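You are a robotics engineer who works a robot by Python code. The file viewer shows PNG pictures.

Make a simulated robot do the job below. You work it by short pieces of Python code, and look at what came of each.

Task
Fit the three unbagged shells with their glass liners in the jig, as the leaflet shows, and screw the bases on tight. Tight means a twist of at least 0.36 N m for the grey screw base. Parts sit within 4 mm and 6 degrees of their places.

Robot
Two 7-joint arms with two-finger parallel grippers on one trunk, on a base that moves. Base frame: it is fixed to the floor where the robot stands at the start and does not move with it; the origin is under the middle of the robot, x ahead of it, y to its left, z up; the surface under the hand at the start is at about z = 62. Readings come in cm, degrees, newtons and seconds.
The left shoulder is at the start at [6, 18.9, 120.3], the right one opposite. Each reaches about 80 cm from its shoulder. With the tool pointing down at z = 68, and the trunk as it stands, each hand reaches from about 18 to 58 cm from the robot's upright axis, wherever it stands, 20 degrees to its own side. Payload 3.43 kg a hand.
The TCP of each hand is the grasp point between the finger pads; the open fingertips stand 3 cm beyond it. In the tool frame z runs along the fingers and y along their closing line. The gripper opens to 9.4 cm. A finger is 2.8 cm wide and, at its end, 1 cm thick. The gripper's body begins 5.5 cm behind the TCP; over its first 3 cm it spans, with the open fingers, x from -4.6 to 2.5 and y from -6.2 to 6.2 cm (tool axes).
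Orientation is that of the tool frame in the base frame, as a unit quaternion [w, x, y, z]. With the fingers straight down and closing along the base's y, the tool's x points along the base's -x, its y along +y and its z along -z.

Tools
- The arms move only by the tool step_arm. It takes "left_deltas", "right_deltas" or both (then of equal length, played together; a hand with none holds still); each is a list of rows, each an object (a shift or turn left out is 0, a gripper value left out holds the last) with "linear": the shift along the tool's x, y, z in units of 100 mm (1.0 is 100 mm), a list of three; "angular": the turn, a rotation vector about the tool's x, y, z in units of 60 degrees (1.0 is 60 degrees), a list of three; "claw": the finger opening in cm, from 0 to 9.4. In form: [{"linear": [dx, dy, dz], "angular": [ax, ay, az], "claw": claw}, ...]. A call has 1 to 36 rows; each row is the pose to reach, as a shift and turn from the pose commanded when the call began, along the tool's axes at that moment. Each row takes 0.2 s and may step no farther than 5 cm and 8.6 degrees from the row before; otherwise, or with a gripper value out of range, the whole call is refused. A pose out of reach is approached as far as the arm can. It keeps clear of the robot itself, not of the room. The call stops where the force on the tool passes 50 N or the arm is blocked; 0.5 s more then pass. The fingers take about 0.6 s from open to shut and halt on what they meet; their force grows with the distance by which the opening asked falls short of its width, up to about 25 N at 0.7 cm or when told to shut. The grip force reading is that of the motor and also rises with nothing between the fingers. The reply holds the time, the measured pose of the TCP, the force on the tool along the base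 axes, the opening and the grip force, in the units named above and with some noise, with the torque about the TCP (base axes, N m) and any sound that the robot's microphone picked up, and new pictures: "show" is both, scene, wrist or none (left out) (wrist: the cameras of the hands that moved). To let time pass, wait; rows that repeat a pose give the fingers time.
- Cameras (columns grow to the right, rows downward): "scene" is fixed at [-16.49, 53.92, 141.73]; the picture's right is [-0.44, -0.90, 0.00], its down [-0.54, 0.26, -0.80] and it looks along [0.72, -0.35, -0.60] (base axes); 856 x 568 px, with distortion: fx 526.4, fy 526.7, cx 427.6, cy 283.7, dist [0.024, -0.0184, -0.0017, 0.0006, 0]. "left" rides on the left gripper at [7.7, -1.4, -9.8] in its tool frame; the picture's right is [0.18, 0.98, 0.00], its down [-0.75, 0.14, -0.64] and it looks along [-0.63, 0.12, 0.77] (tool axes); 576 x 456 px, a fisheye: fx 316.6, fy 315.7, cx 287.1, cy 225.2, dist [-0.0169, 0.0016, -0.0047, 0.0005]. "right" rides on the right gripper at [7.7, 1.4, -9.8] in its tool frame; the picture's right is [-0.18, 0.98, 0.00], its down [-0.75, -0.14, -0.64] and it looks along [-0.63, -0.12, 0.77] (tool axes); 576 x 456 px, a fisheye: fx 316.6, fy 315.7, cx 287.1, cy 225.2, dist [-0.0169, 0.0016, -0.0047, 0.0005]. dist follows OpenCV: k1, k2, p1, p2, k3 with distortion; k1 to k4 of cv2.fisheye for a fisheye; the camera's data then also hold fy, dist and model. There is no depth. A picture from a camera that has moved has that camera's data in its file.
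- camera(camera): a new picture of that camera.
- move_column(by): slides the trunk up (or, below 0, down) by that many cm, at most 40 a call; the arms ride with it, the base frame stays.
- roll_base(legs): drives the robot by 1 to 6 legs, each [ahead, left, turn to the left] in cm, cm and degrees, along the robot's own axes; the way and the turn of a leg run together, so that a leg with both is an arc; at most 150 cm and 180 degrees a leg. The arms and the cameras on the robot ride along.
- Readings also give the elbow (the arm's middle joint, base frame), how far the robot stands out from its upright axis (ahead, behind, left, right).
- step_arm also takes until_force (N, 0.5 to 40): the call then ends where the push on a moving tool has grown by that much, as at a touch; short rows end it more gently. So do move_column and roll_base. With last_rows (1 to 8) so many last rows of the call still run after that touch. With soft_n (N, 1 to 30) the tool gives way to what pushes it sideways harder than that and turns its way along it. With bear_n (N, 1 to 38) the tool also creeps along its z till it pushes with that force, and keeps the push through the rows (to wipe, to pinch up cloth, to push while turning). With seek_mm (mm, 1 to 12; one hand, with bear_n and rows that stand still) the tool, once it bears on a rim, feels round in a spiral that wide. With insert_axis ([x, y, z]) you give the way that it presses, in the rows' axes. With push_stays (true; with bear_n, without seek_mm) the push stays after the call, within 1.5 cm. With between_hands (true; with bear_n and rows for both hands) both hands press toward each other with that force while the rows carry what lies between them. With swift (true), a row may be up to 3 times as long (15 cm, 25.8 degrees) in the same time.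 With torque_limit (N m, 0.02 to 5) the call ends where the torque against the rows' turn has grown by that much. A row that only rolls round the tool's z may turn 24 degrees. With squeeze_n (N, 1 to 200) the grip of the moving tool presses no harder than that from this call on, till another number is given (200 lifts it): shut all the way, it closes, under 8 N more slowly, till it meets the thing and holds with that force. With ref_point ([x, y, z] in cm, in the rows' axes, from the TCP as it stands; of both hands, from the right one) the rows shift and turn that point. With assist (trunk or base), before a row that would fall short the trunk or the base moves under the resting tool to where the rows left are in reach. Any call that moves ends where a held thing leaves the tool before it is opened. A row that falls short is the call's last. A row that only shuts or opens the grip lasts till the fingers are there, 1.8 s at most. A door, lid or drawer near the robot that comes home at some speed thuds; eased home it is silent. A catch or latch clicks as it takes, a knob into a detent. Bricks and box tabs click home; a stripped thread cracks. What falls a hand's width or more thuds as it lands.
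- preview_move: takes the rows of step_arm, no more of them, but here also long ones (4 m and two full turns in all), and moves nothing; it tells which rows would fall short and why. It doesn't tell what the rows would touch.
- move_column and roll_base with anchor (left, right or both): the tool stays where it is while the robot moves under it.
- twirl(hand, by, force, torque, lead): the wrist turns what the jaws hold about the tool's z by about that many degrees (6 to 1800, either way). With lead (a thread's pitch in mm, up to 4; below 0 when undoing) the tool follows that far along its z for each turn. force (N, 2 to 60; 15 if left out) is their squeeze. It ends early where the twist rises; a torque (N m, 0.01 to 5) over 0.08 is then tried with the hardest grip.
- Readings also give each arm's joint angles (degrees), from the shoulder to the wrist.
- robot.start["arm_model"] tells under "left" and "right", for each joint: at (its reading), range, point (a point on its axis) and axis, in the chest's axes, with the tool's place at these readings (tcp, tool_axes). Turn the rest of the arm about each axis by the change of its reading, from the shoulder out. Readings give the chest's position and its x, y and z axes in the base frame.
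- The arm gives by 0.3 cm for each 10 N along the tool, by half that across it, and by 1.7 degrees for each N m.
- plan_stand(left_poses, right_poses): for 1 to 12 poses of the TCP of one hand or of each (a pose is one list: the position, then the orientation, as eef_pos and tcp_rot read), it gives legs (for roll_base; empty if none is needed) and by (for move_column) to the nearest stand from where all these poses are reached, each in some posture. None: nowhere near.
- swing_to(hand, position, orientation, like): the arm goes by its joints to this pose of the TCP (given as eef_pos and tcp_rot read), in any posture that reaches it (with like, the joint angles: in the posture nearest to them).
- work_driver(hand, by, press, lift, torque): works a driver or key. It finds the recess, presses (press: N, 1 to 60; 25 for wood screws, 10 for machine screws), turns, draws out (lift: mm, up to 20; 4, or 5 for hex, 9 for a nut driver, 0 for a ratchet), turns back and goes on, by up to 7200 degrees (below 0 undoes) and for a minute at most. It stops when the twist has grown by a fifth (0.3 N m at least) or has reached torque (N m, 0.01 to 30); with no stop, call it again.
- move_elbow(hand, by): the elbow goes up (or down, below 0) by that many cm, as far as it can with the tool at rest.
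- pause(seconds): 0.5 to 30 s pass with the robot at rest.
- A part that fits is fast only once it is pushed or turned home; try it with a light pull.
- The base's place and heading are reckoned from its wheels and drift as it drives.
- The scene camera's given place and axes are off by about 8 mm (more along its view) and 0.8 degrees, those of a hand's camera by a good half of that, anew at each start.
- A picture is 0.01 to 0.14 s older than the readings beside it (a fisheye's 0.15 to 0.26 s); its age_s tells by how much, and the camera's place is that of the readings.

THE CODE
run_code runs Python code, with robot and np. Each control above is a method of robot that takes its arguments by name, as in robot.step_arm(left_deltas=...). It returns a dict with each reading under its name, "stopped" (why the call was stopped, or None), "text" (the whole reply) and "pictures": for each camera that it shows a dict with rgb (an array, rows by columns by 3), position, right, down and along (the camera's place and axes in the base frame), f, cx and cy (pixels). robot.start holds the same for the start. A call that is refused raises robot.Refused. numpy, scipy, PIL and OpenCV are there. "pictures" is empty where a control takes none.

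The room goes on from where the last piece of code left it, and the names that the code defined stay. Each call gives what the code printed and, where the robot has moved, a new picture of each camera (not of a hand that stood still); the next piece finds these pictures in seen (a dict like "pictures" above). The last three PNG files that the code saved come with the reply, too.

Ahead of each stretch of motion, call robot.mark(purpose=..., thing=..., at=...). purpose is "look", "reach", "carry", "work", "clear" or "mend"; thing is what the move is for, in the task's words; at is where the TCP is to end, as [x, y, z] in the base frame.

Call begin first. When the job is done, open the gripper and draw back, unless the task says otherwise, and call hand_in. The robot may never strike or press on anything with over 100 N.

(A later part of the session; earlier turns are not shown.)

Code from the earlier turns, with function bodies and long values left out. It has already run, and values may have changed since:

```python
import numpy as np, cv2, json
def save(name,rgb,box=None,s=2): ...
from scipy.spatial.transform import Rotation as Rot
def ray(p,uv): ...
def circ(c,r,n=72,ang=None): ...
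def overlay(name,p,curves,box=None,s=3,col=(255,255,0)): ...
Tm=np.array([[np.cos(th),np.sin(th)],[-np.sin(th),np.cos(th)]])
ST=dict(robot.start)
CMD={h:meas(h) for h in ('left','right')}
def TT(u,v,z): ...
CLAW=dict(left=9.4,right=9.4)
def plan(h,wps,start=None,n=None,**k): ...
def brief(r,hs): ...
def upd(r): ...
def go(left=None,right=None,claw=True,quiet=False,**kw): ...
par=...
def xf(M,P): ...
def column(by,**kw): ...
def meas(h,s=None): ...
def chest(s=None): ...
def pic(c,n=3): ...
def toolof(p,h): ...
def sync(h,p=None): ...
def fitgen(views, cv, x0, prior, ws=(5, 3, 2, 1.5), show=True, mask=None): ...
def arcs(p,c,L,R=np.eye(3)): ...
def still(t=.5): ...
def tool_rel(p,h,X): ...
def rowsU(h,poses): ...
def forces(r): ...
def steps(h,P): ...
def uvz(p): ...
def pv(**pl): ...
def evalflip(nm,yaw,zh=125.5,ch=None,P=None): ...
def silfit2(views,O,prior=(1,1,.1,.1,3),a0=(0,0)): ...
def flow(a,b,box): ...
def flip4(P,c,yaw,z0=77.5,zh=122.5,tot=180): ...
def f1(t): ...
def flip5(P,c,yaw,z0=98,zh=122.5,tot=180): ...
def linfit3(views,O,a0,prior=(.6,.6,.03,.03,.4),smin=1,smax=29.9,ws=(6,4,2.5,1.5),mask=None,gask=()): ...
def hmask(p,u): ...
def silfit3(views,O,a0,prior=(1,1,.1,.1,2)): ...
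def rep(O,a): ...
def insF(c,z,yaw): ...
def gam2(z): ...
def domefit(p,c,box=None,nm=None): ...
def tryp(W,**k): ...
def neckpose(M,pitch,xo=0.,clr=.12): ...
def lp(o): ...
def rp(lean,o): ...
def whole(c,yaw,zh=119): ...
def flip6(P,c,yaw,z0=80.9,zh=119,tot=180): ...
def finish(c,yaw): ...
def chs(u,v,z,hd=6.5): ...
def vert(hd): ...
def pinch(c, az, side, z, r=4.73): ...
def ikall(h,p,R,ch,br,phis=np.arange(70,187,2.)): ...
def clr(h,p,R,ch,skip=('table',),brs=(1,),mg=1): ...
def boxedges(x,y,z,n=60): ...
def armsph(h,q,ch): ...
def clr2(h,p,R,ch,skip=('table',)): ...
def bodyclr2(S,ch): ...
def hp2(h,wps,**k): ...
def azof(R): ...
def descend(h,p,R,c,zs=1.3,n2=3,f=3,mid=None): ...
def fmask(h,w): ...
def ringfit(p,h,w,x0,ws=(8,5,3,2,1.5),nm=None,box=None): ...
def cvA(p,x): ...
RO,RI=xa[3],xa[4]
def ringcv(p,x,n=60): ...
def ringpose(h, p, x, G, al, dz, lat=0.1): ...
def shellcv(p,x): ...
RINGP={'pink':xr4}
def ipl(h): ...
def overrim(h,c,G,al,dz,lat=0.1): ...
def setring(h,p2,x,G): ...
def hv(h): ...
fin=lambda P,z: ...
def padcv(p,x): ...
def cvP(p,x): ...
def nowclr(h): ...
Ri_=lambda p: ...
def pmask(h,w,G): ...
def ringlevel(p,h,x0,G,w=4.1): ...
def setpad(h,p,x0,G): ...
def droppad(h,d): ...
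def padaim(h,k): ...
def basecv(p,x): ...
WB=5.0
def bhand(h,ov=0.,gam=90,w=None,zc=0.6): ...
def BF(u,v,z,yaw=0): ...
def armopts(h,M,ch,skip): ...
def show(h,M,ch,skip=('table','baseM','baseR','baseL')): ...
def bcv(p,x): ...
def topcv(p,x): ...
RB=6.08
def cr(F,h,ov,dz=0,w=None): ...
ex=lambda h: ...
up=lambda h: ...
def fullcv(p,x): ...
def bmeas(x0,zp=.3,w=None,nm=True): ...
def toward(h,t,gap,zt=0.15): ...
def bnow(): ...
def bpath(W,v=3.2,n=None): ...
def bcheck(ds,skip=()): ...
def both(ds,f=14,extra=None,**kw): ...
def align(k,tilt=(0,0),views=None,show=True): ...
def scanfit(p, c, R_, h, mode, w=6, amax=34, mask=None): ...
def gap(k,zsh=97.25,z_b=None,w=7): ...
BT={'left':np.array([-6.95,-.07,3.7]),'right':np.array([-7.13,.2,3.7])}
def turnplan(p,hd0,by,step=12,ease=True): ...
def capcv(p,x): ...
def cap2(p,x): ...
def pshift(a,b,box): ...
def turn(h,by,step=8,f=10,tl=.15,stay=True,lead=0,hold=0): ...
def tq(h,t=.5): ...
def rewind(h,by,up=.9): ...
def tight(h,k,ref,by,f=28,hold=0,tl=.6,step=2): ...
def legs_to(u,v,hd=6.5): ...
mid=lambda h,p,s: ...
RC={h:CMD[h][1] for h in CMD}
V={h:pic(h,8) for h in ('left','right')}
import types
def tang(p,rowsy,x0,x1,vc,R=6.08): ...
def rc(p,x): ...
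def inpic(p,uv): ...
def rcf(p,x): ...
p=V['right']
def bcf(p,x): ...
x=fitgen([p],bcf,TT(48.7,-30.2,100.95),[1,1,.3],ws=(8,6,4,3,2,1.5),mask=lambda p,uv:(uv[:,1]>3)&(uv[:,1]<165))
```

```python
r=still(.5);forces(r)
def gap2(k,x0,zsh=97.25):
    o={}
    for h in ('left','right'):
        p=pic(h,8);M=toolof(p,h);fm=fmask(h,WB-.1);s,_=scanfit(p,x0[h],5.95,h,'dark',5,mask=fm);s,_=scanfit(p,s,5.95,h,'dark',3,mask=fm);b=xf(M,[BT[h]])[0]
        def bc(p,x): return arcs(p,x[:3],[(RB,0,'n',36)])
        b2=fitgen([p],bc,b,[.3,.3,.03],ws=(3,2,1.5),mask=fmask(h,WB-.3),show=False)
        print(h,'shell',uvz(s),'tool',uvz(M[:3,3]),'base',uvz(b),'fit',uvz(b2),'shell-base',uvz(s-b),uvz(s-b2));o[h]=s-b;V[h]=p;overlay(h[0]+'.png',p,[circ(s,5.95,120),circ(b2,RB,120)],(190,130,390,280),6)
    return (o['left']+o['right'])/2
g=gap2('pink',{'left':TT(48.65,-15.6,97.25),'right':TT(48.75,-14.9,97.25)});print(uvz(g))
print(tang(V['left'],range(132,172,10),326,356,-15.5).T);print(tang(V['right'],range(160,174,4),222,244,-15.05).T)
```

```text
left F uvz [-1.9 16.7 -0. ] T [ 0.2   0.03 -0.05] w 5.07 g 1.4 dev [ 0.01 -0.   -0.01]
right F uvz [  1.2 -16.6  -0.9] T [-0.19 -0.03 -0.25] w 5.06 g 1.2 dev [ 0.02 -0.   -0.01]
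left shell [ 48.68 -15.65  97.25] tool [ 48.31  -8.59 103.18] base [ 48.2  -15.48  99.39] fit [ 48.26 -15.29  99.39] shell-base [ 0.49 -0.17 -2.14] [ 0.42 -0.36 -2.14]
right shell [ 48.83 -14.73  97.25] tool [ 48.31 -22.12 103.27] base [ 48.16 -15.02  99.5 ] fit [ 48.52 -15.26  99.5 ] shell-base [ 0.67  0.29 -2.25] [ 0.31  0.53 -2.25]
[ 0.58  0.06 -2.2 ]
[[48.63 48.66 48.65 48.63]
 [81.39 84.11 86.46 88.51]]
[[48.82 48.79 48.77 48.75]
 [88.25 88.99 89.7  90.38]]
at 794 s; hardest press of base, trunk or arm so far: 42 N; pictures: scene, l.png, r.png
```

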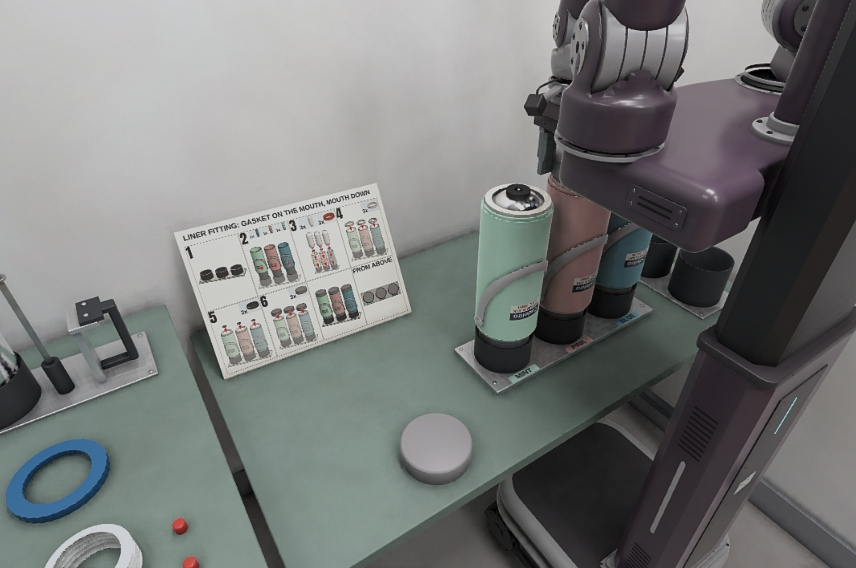

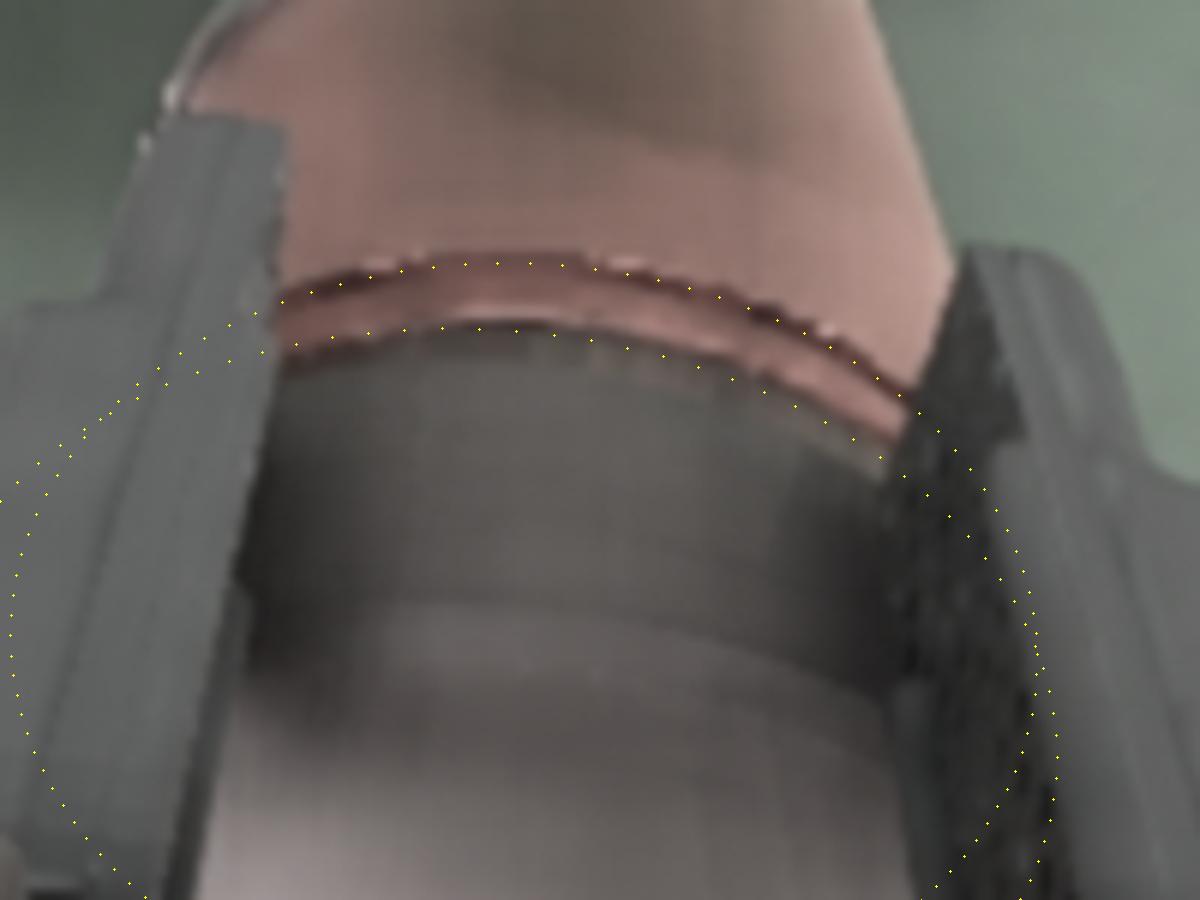

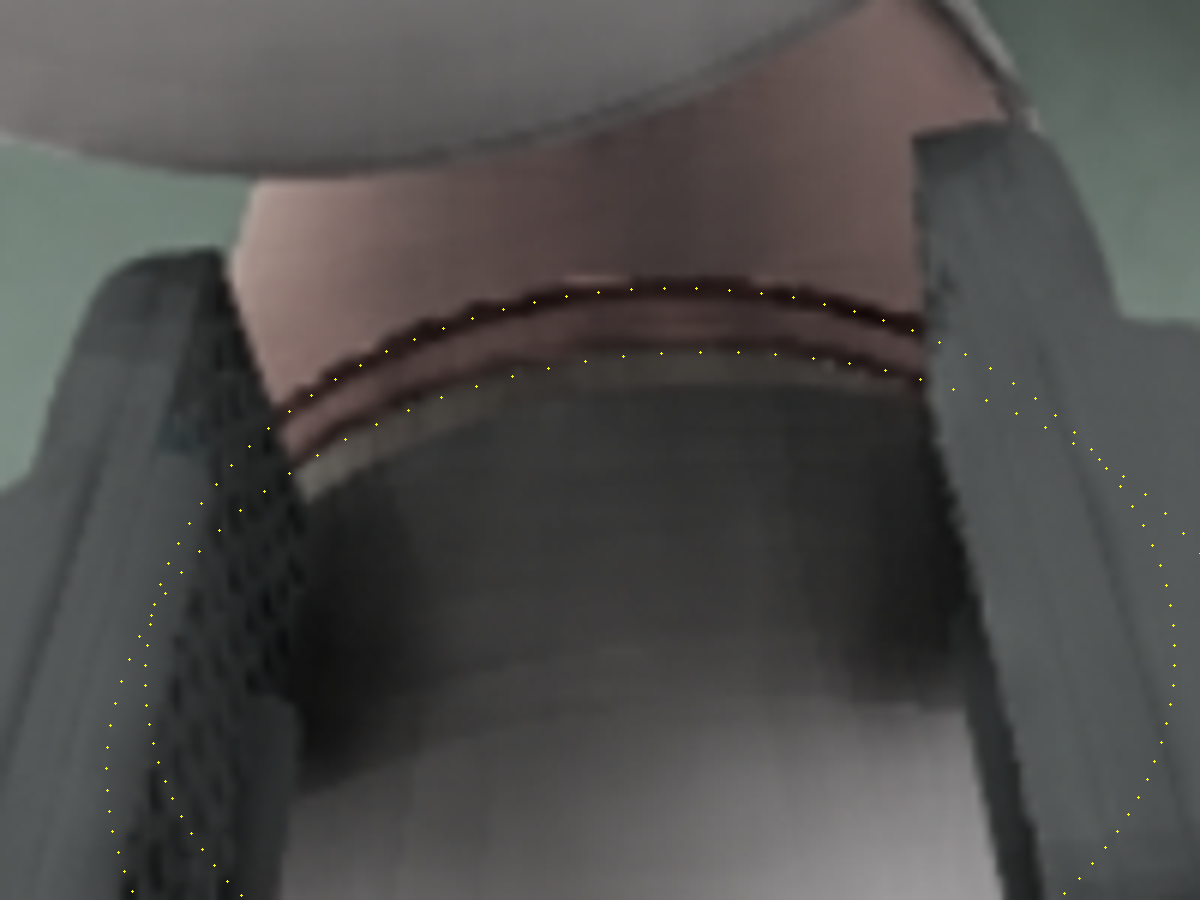

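```python
d=TT(.43,.05,-.4)
r=both([d*np.array([.7,.7,.3]),d*np.array([1,1,.8]),d,d],f=15);print(uvz(bnow()))
g=gap2('pink',{'left':TT(48.68,-15.65,97.25),'right':TT(48.8,-14.75,97.25)});print(uvz(g))
print(tang(V['left'],range(132,172,10),322,354,-15.5).T);print(tang(V['right'],range(164,176,3),226,248,-15.05).T)
```

```text
t 795.5 stopped: None
  left [49.66, -3.29, 102.91] F [-3.7, 15.3, -0.1] T [0.2, 0.12, -0.02] w 5.07 g 2.3 q [-30.5, -8.5, 55.9, 122.5, -1.6, 10.8, -57.7]
  right [50.87, -17.13, 102.76] F [3.4, -15.1, -0.5] T [-0.15, -0.05, -0.24] w 5.06 g 1.7 q [-40.2, 16.8, 25.5, 135.7, -3.5, 2.4, -46.0]
  | left joints allow a turn about the tool's z of: [220.0, -20.0]
  | right joints allow a turn about the tool's z of: [20.0, -220.0]
  | hardest press of base, trunk or arm so far: 42 N
  | stops so far: 2, the hardest at 61 N
[ 48.65 -15.13  99.13]
left shell [ 48.81 -15.74  97.25] tool [ 48.82  -8.5  102.92] base [ 48.72 -15.4   99.12] fit [ 48.71 -15.38  99.12] shell-base [ 0.09 -0.34 -1.87] [ 0.1  -0.36 -1.87]
right shell [ 48.83 -14.8   97.25] tool [ 48.75 -22.09 102.88] base [ 48.61 -14.99  99.13] fit [ 48.64 -15.15  99.13] shell-base [ 0.21  0.19 -1.88] [ 0.19  0.34 -1.88]
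[ 0.15 -0.08 -1.88]
[[48.75 48.71 48.72 48.72]
 [80.77 83.5  85.88 87.95]]
[[48.81 48.82 48.8  48.79]
 [88.64 89.18 89.69 90.19]]
at 795 s; hardest press of base, trunk or arm so far: 42 N; pictures: scene, right, left, l.png, r.png
```

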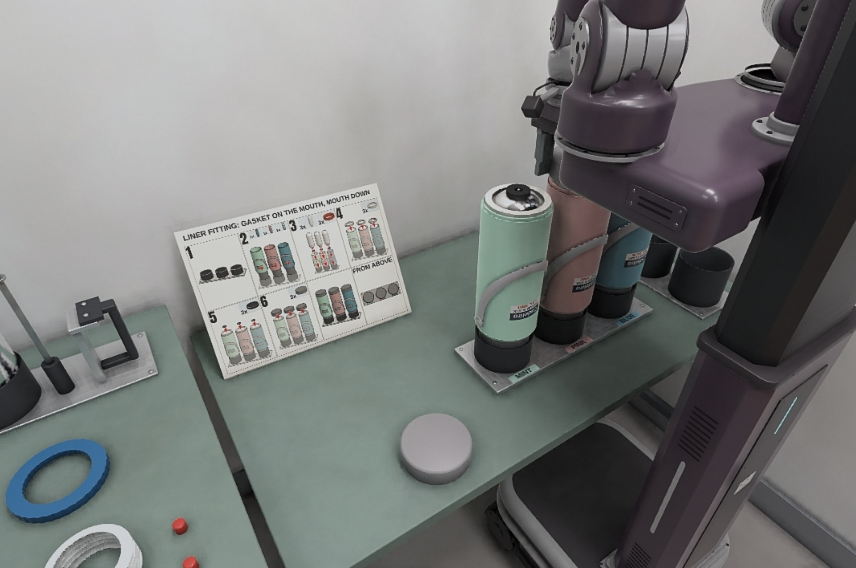

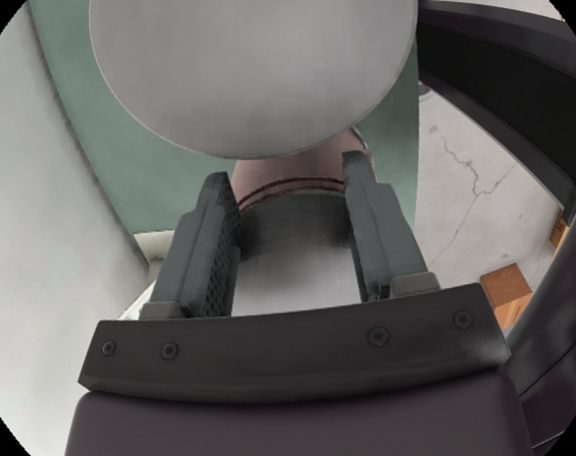

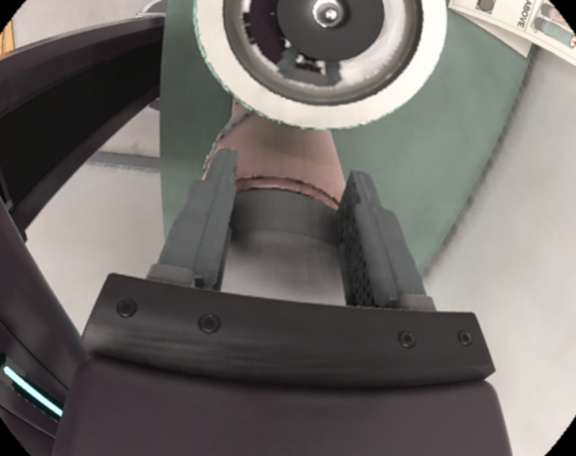

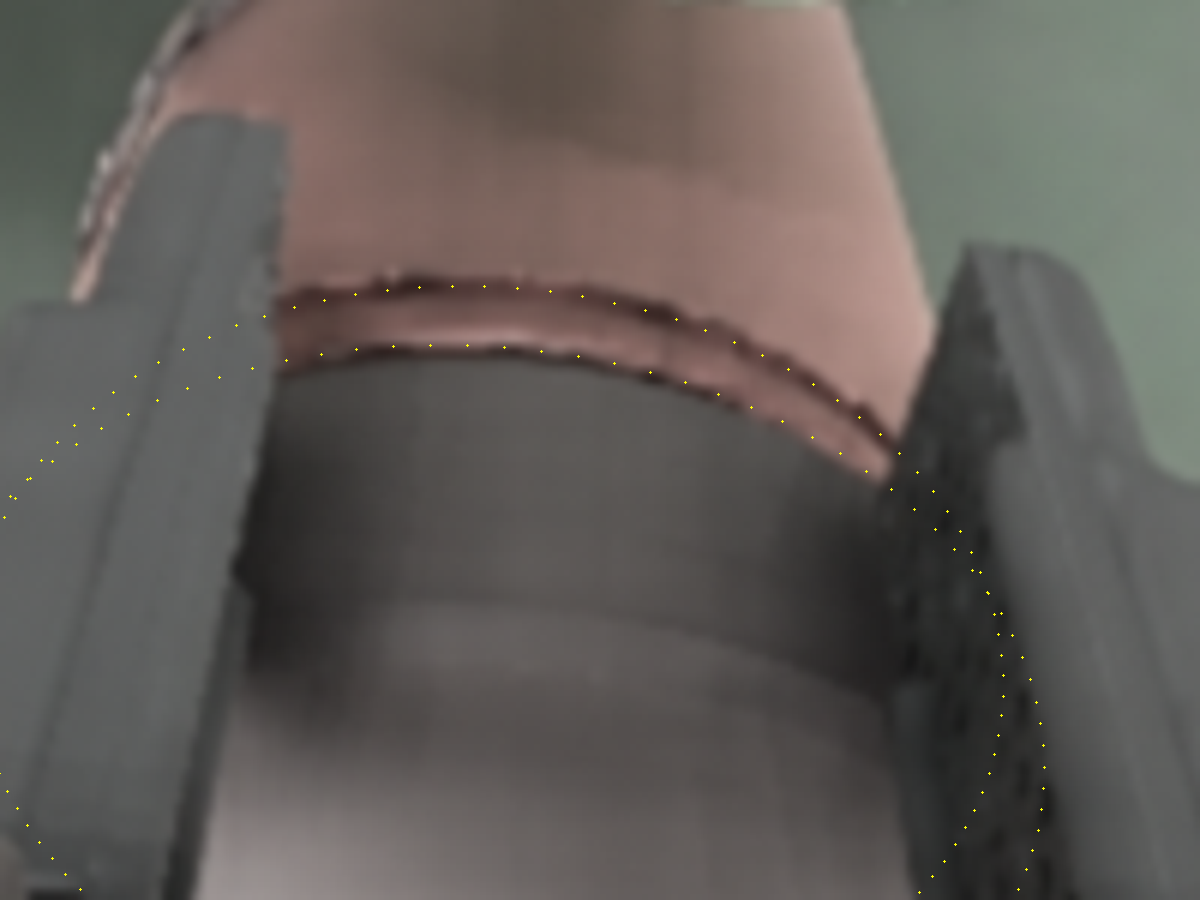

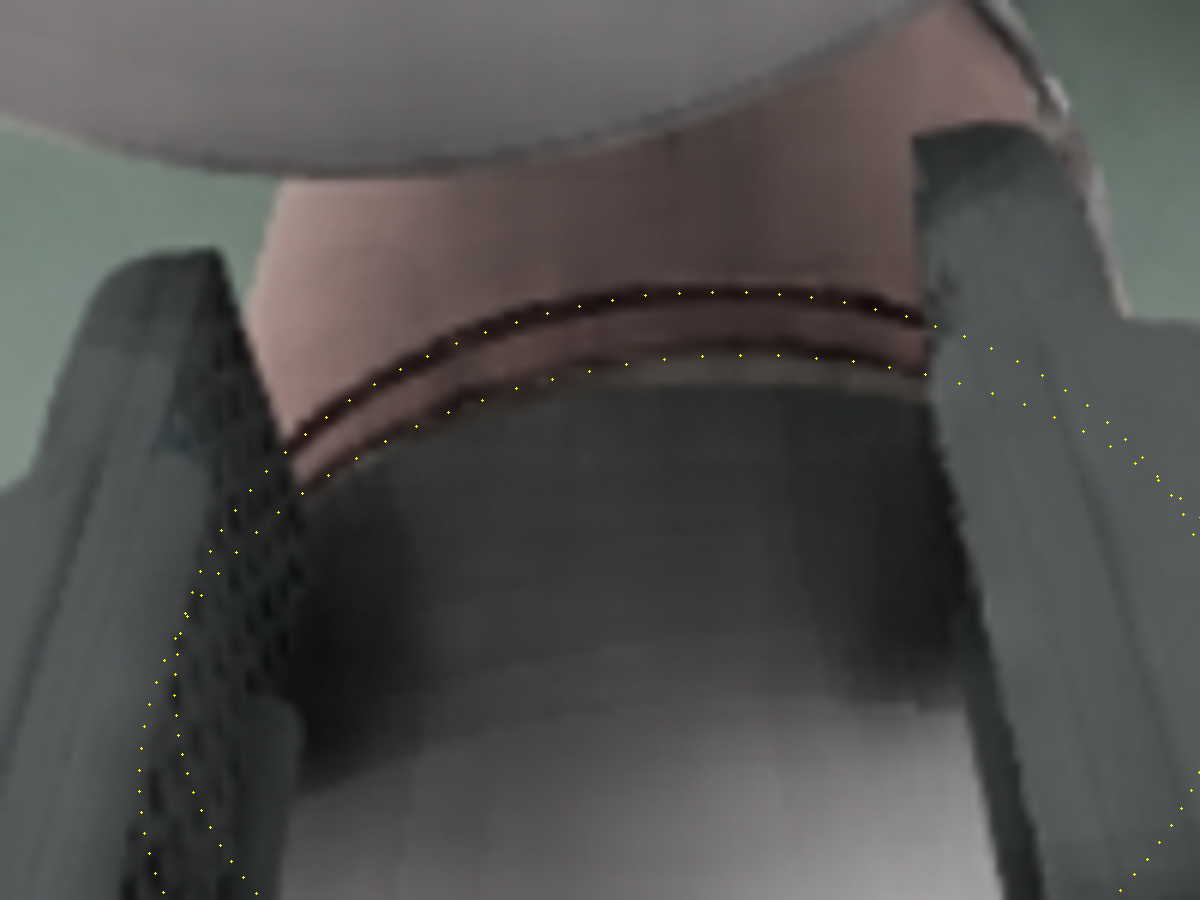

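```python
ds=[TT(0,-.1,-z) for z in (.1,.3,.5,.7,.9,1.1,1.3,1.5)]
r=both(ds,f=15,until_force=5);print(uvz(bnow()),uvz(meas('left')[0]),uvz(meas('right')[0]))
r=still(.5);forces(r)
g=gap2('pink',{'left':TT(48.75,-15.65,97.25),'right':TT(48.8,-14.8,97.25)});print(uvz(g))
```

```text
t 797.6 stopped: stopped in row 8 (left hand): the force on the tool changed by as much as was asked; the commanded pose now lies on the row's line, as far along as the tool got
  left [49.65, -3.46, 101.72] F [-0.9, 4.1, 1.9] T [-0.03, 0.0, -0.01] w 5.03 g 0.5 q [-30.6, -6.3, 57.6, 120.9, -2.0, 8.7, -57.3]
  right [51.01, -17.2, 101.61] F [0.8, -2.3, 0.8] T [0.01, -0.03, -0.04] w 5.0 g 0.4 q [-39.8, 17.5, 29.0, 133.4, -3.0, 0.7, -46.9]
  | left joints allow a turn about the tool's z of: [220.0, -20.0]
  | right joints allow a turn about the tool's z of: [20.0, -220.0]
  | hardest press of base, trunk or arm so far: 42 N
  | stops so far: 2, the hardest at 61 N
  | stopped in row 8 (left hand): the force on the tool changed by as much as was asked; the commanded pose now lies on the row's line, as far along as the tool got
[ 48.69 -15.26  97.95] [ 48.69  -8.36 101.72] [ 48.71 -22.17 101.61]
left F uvz [-0.2  3.7  1.6] T [ 0.01  0.01 -0.03] w 5.05 g 0.4 dev [-0.02  0.02 -0.01]
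right F uvz [-0.  -2.6  1.3] T [0.01 0.03 0.01] w 5.02 g 0.3 dev [-0.02  0.02 -0.03]
left shell [ 48.94 -15.48  97.25] tool [ 48.79  -8.23 101.73] base [ 48.67 -15.13  97.93] fit [ 48.87 -15.11  97.93] shell-base [ 0.26 -0.35 -0.68] [ 0.07 -0.37 -0.68]
right shell [ 48.96 -14.85  97.25] tool [ 48.84 -22.26 101.7 ] base [ 48.68 -15.15  97.95] fit [ 48.83 -15.24  97.95] shell-base [ 0.28  0.3  -0.7 ] [ 0.13  0.39 -0.7 ]
[ 0.27 -0.02 -0.69]
at 798 s; hardest press of base, trunk or arm so far: 42 N; pictures: scene, right, left, l.png, r.png
```

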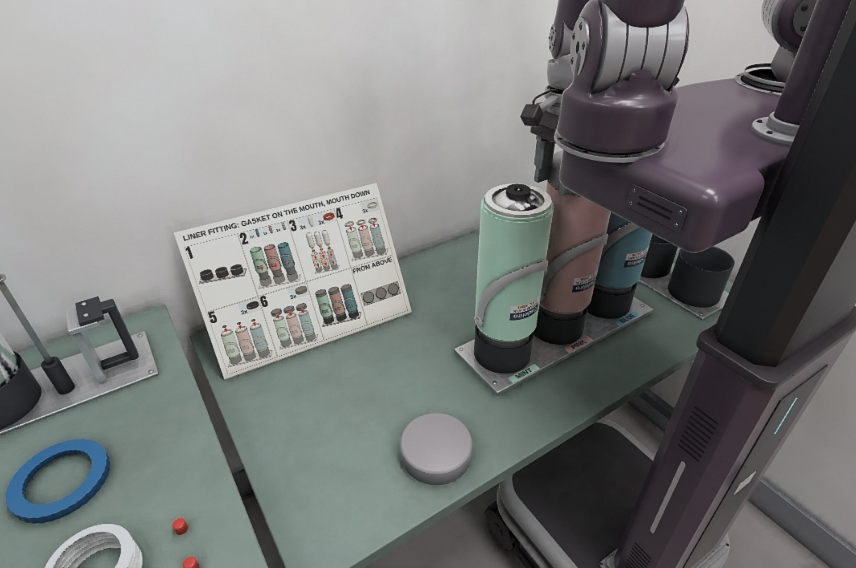

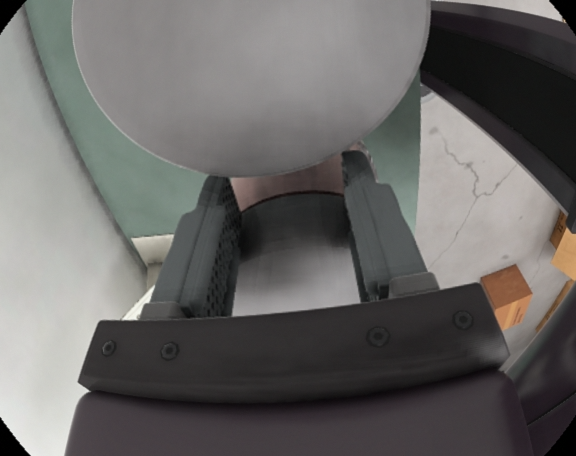

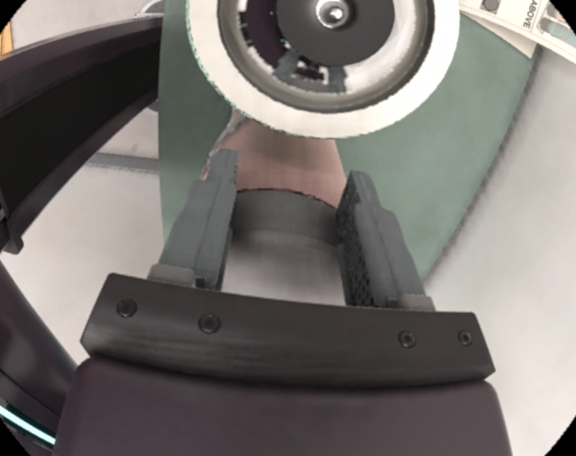

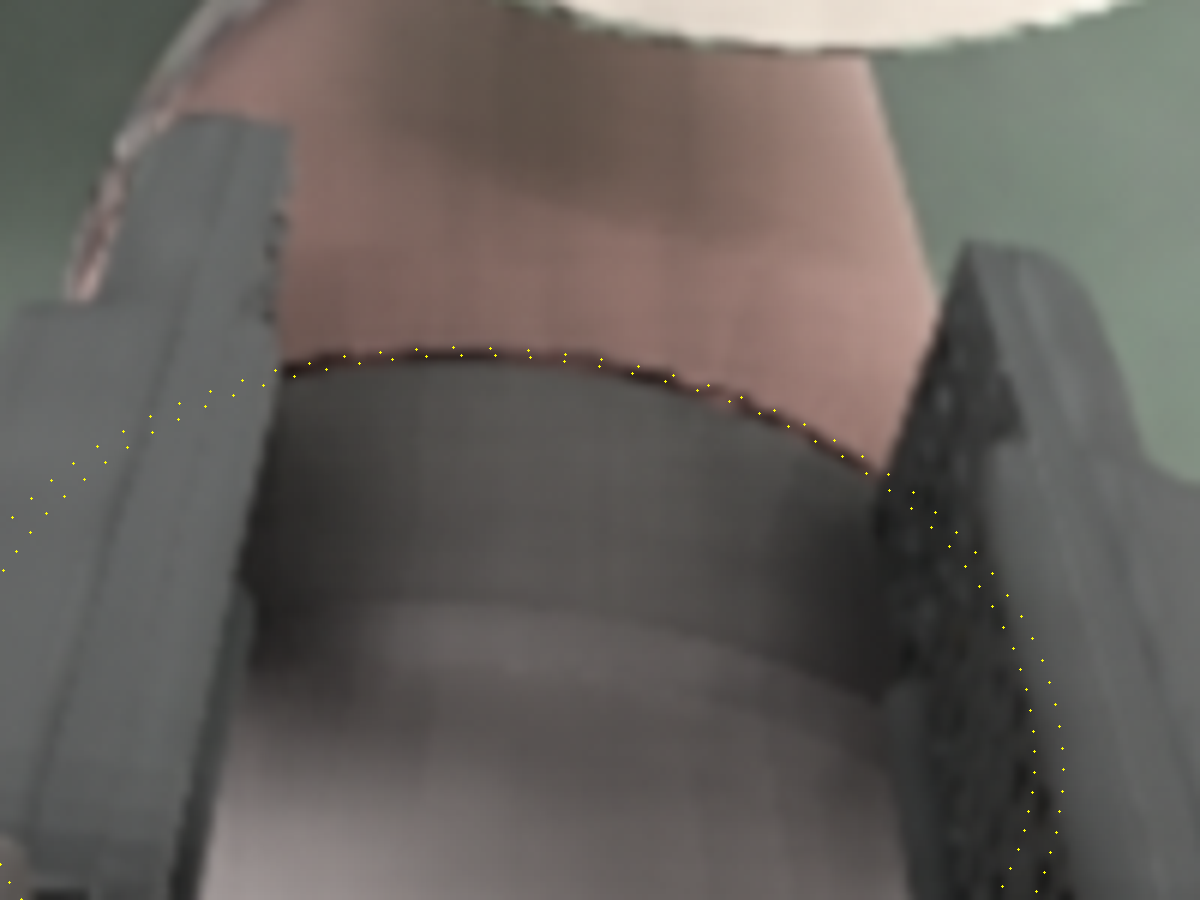

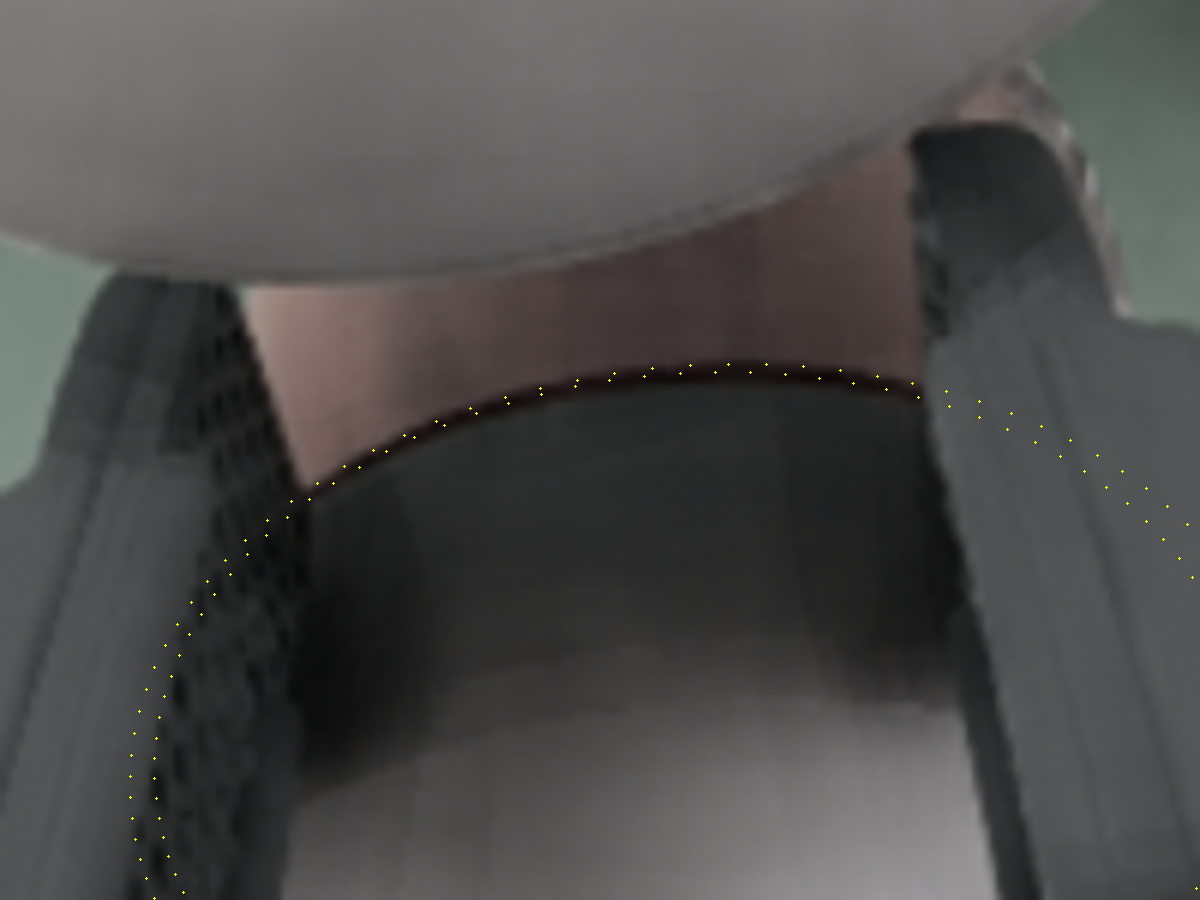

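```python
robot.mark(purpose='clear',thing='grey screw base on the pink shell',at=[float(x) for x in TT(48.7,-22.4,113.6)])
for h in CMD: CMD[h]=(meas(h)[0],RC[h])
r=go(left=[(CMD['left'][0]+TT(0,.25,0),RC['left'],6.8)]*2,right=[(CMD['right'][0]+TT(0,-.25,0),RC['right'],6.8)]*2)
r=column(12)
r=still(.5)
o=bmeas(TT(48.75,-15.25,101.5),zp=.2,w=6.8)
```

```text
t 799.0 stopped: None
  left [49.79, -3.21, 101.72] F [-0.1, -0.6, -0.4] T [-0.03, 0.01, 0.02] w 6.87 g 0.0 q [-29.8, -4.8, 56.2, 121.9, -1.7, 7.4, -58.5]
  right [50.98, -17.39, 101.56] F [0.3, 0.1, -1.1] T [-0.02, 0.02, -0.02] w 6.8 g 0.0 q [-39.4, 17.0, 30.2, 132.8, -3.0, 0.5, -47.3]
  | left joints allow a turn about the tool's z of: [220.0, -20.0]
  | right joints allow a turn about the tool's z of: [20.0, -220.0]
  | hardest press of base, trunk or arm so far: 42 N
  | stops so far: 2, the hardest at 61 N
t 801.0 stopped: None
  left [49.91, -3.17, 113.61] F [-0.1, 0.1, -0.7] T [-0.01, 0.02, -0.01] w 6.87 g 0.0 q [-29.7, -4.2, 54.8, 122.8, -1.8, 7.4, -58.4]
  right [50.99, -17.38, 113.42] F [0.6, 0.6, 0.3] T [-0.04, 0.01, 0.02] w 6.8 g 0.1 q [-39.4, 16.0, 30.9, 132.5, -1.0, 1.1, -49.4]
  | hardest press of base, trunk or arm so far: 42 N
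  | stops so far: 2, the hardest at 61 N
[27.85, -14.52, 137.44]
left [ 48.61 -15.11 101.58] in tool [-7.05 -0.05 11.95] cmd-meas [0.17 0.12] -0.02
right [ 48.76 -15.28 101.66] in tool [-7.25  0.   11.87] cmd-meas [-0.12  0.11] -0.16
at 802 s; hardest press of base, trunk or arm so far: 42 N; pictures: scene, right, left, l.png, r.png
```

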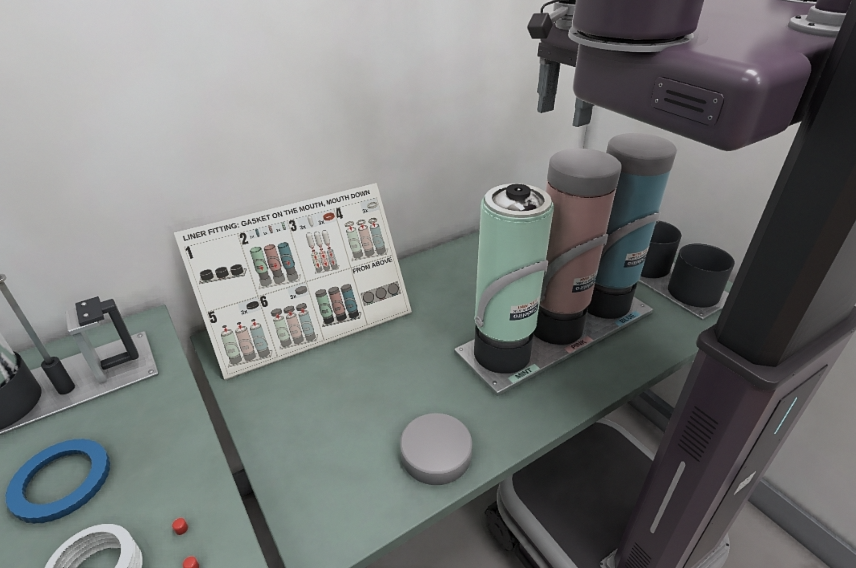

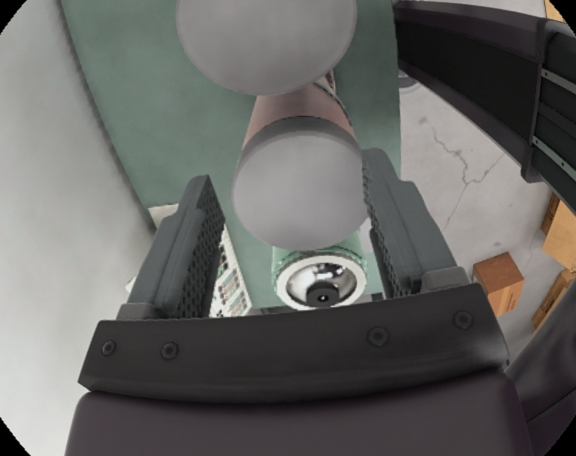

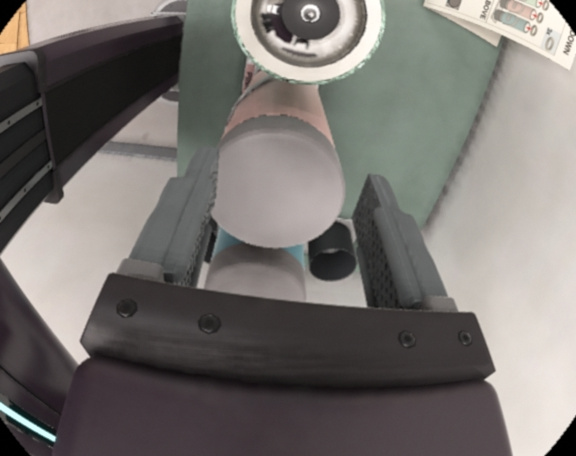

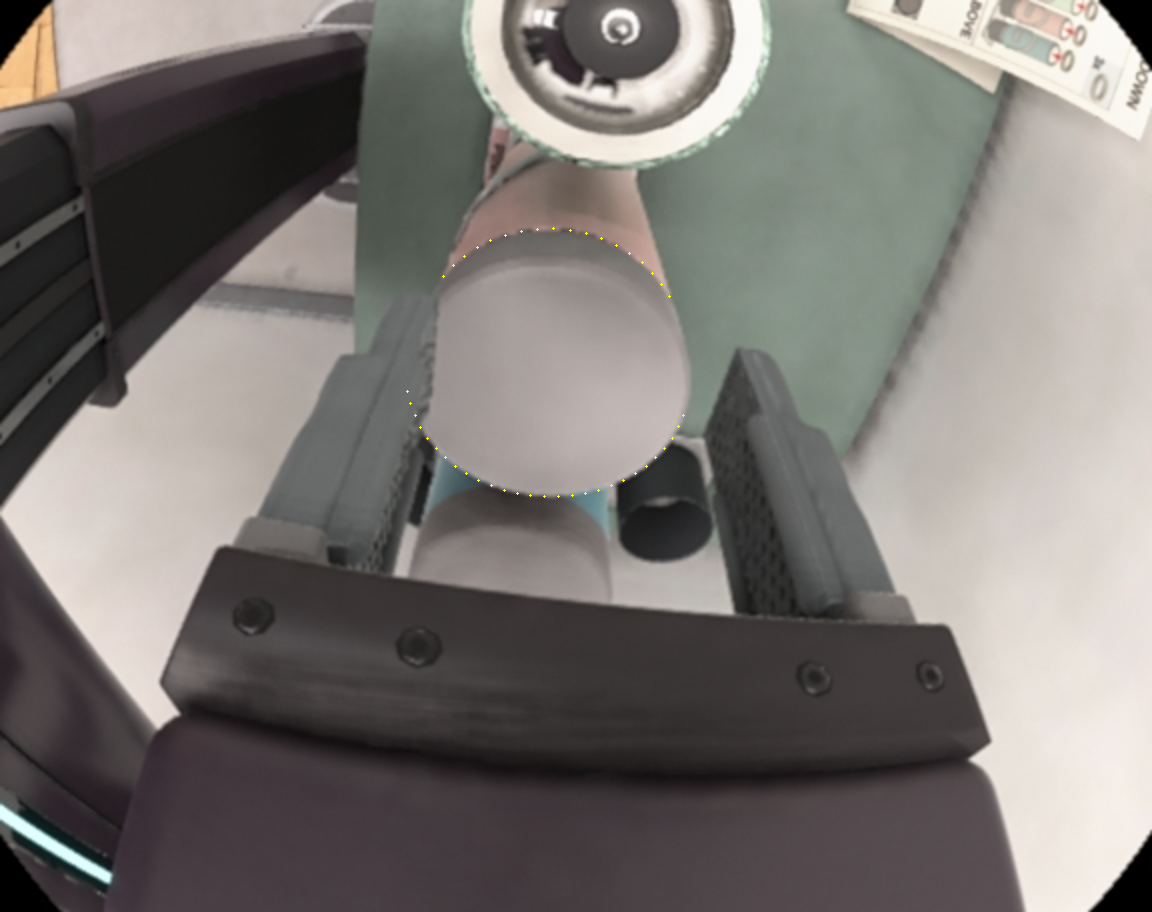

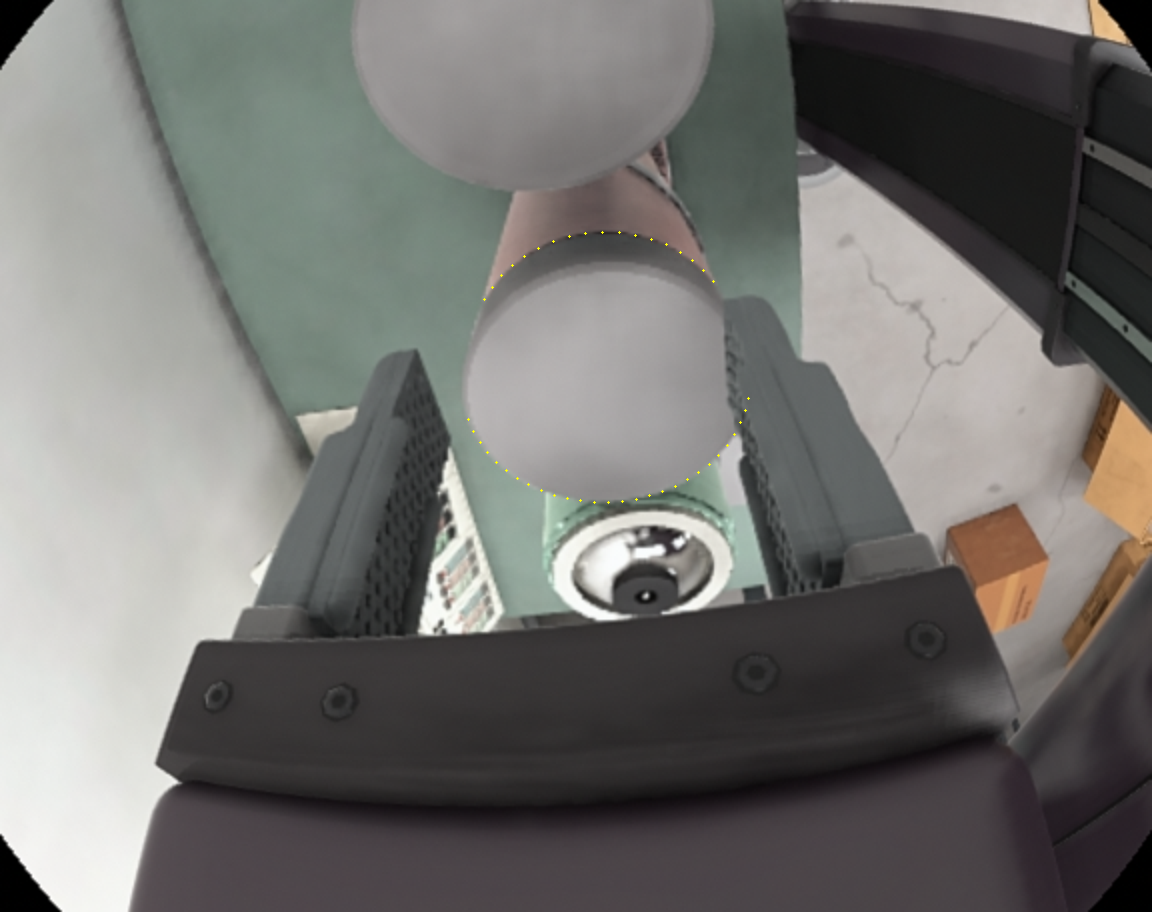

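```python
ps1=pic('scene',6)
sync('right');sync('left')
C=TT(48.76,-15.25,0);p0,R0=CMD['right'];h0=azof(R0)
def rrow(p,hd,claw=None):
    d=R0.T@(p-p0)/10;Rv=Rot.from_matrix(R0.T@vert(hd)).as_rotvec();a=np.array([0,0,-(hd-h0)]);
    # small levelling error is taken up in x,y
    e=np.degrees(Rot.from_matrix(R0.T@vert(h0)).as_rotvec());rv_=np.degrees((Rot.from_rotvec(np.radians(e))*Rot.from_rotvec(np.radians(a))).as_rotvec())
    n=np.linalg.norm(rv_);c=[rv_-360*k*rv_/max(n,1e-9) for k in (-1,0,1,2)];rv_=min(c,key=lambda x:np.linalg.norm(x-a))
    o={'linear':[float(x) for x in d],'angular':[float(x/60) for x in rv_]}
    if claw is not None: o['claw']=claw
    return o
print(h0,np.degrees(Rot.from_matrix(R0.T@vert(h0)).as_rotvec()))
lp=R0
PLp=plan('left',[(TT(50,9,111),vert(-83.5),5)],n=4)
for hs in (250,300,340):
    rr=[{'linear':rrow(C+[0,0,106],h0)['linear'],'angular':[0,0,-(hd-h0)/60]} for hd in (180,hs)]
    rr+=[{'linear':rrow(C+[0,0,104.6],h0)['linear'],'angular':[0,0,-(hd-h0)/60]} for hd in np.linspace(hs,hs-440,6)]
    lr=rowsU('left',[PLp[-1]]*len(rr))
    try: print(hs,robot.preview_move(right_deltas=rr,left_deltas=lr)['text'])
    except Exception as e: print(hs,e)
```

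```text
96.13801893766461 [ 0.4233013  -0.38658257 -0.00142805]
250 every row is in reach
300 every row is in reach
340 right hand would fall short: row 2 (row 2: the arm would meet the robot's body; short by 0.0 cm and 7.0 degrees; no clear posture reaches the last pose from here; it does with the base 0.0 cm ahead and 10.0 to the left; it does with the tool turned by [3.0, 15.0, 0.0] degrees about the base axes; with assist the robot looks for a place from which the rows are in reach)
at 802 s; hardest press of base, trunk or arm so far: 42 N; pictures: scene
```

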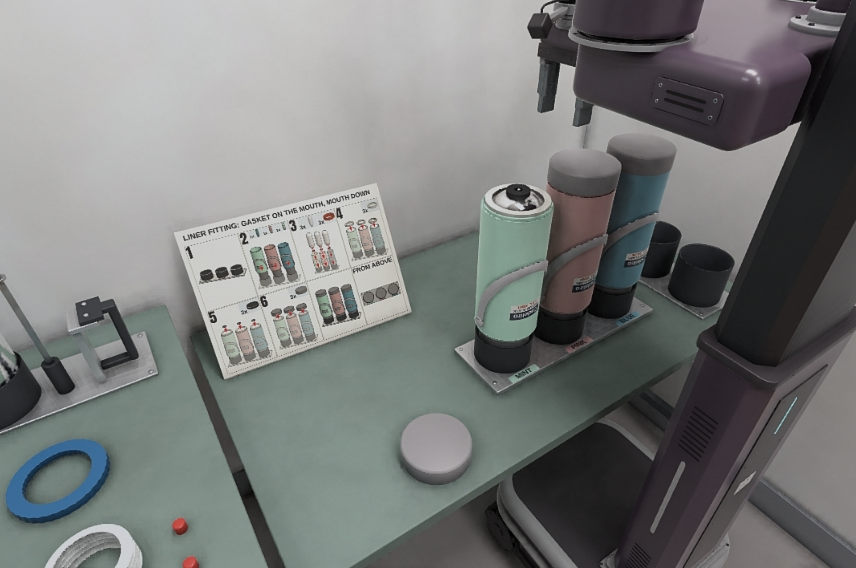

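```python
p=pic('right',8);Rm=toolof(p,'right')[:3,:3];print(np.degrees(Rot.from_matrix(Rm.T@vert(azof(Rm))).as_rotvec()),ST['right_tcp_rot'])
e1=Rot.from_matrix(R0.T@vert(h0)).as_rotvec();R0=vert(h0)@Rot.from_rotvec(-e1*.7).as_matrix()
T=C+[0,0,106.2];s=[.08,.3,.6,.85,1]
rr=[rrow(p0+(T-p0)*a,h0+b,c) for a,b,c in zip(s,(4,12,20,28,36),(7.2,7.8,8.4,8.8,8.8))]
rr+=[rrow(T,hd,8.8) for hd in np.r_[np.linspace(h0+36,315,10)[1:],322]]
PLp=plan('left',[(TT(50,9,111),vert(-83.5),5)],n=6);PLp=list(PLp)+[PLp[-1]]*(len(rr)-len(PLp));print(steps('left',PLp))
t=robot.preview_move(right_deltas=rr,left_deltas=rowsU('left',PLp))['text'];print(t)
if 'every row' in t:
    robot.mark(purpose='reach',thing='top of the grey screw base on the pink shell',at=[float(x) for x in C+[0,0,104.6]])
    r=robot.step_arm(right_deltas=rr,left_deltas=rowsU('left',PLp));upd(r);brief(r,('left','right'));CMD['left']=PLp[-1][:2];CLAW['left']=5;CLAW['right']=8.8
    r=still(.5);sync('right');print(uvz(chest()[0]),uvz(meas('right')[0]),azof(meas('right')[1]),ST['right_tcp_rot'])
    p=pic('right',6);x=fitgen([p],cap2,C+[0,0,101.6],[1,1,.2],ws=(8,5,3,2,1.5),mask=fmask('right',8.8));print(uvz(x),tool_rel(p,'right',x));overlay('r.png',p,[cap2(p,x)[0]],s=2)
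```

```text
[ 0.374275   -0.36586374 -0.00119498] [0.005, 0.738, -0.674, 0.0]
(np.float64(0.2), np.float64(4.3))
every row is in reach
t 805.7 stopped: None
  left [49.13, 13.92, 111.07] F [1.2, 0.6, 0.7] T [0.01, -0.04, -0.04] w 4.97 g 0.1 q [22.4, 3.0, 51.4, 125.4, -23.5, -0.1, -88.4]
  right [50.5, -10.27, 106.16] F [-1.1, -0.2, -0.4] T [0.06, -0.01, -0.01] w 8.81 g 0.1 q [-50.8, 29.4, 35.2, 115.4, -111.8, 0.0, -153.1]
  | left joints allow a turn about the tool's z of: [220.0, -90.0]
  | right joints allow a turn about the tool's z of: [260.0, 0.0]
  | hardest press of base, trunk or arm so far: 42 N
  | stops so far: 2, the hardest at 61 N
[ 25.81 -17.15 136.32] [ 48.87 -15.21 106.16] -38.06081065027645 [0.0, 0.334, 0.943, -0.002]
fit [ 50.11  -9.39 101.83] cost 0.37 45
[ 48.73 -15.   101.83] [ 0.26105713 -0.05979029  4.53071781]
at 806 s; hardest press of base, trunk or arm so far: 42 N; pictures: scene, right, left, r.png
```

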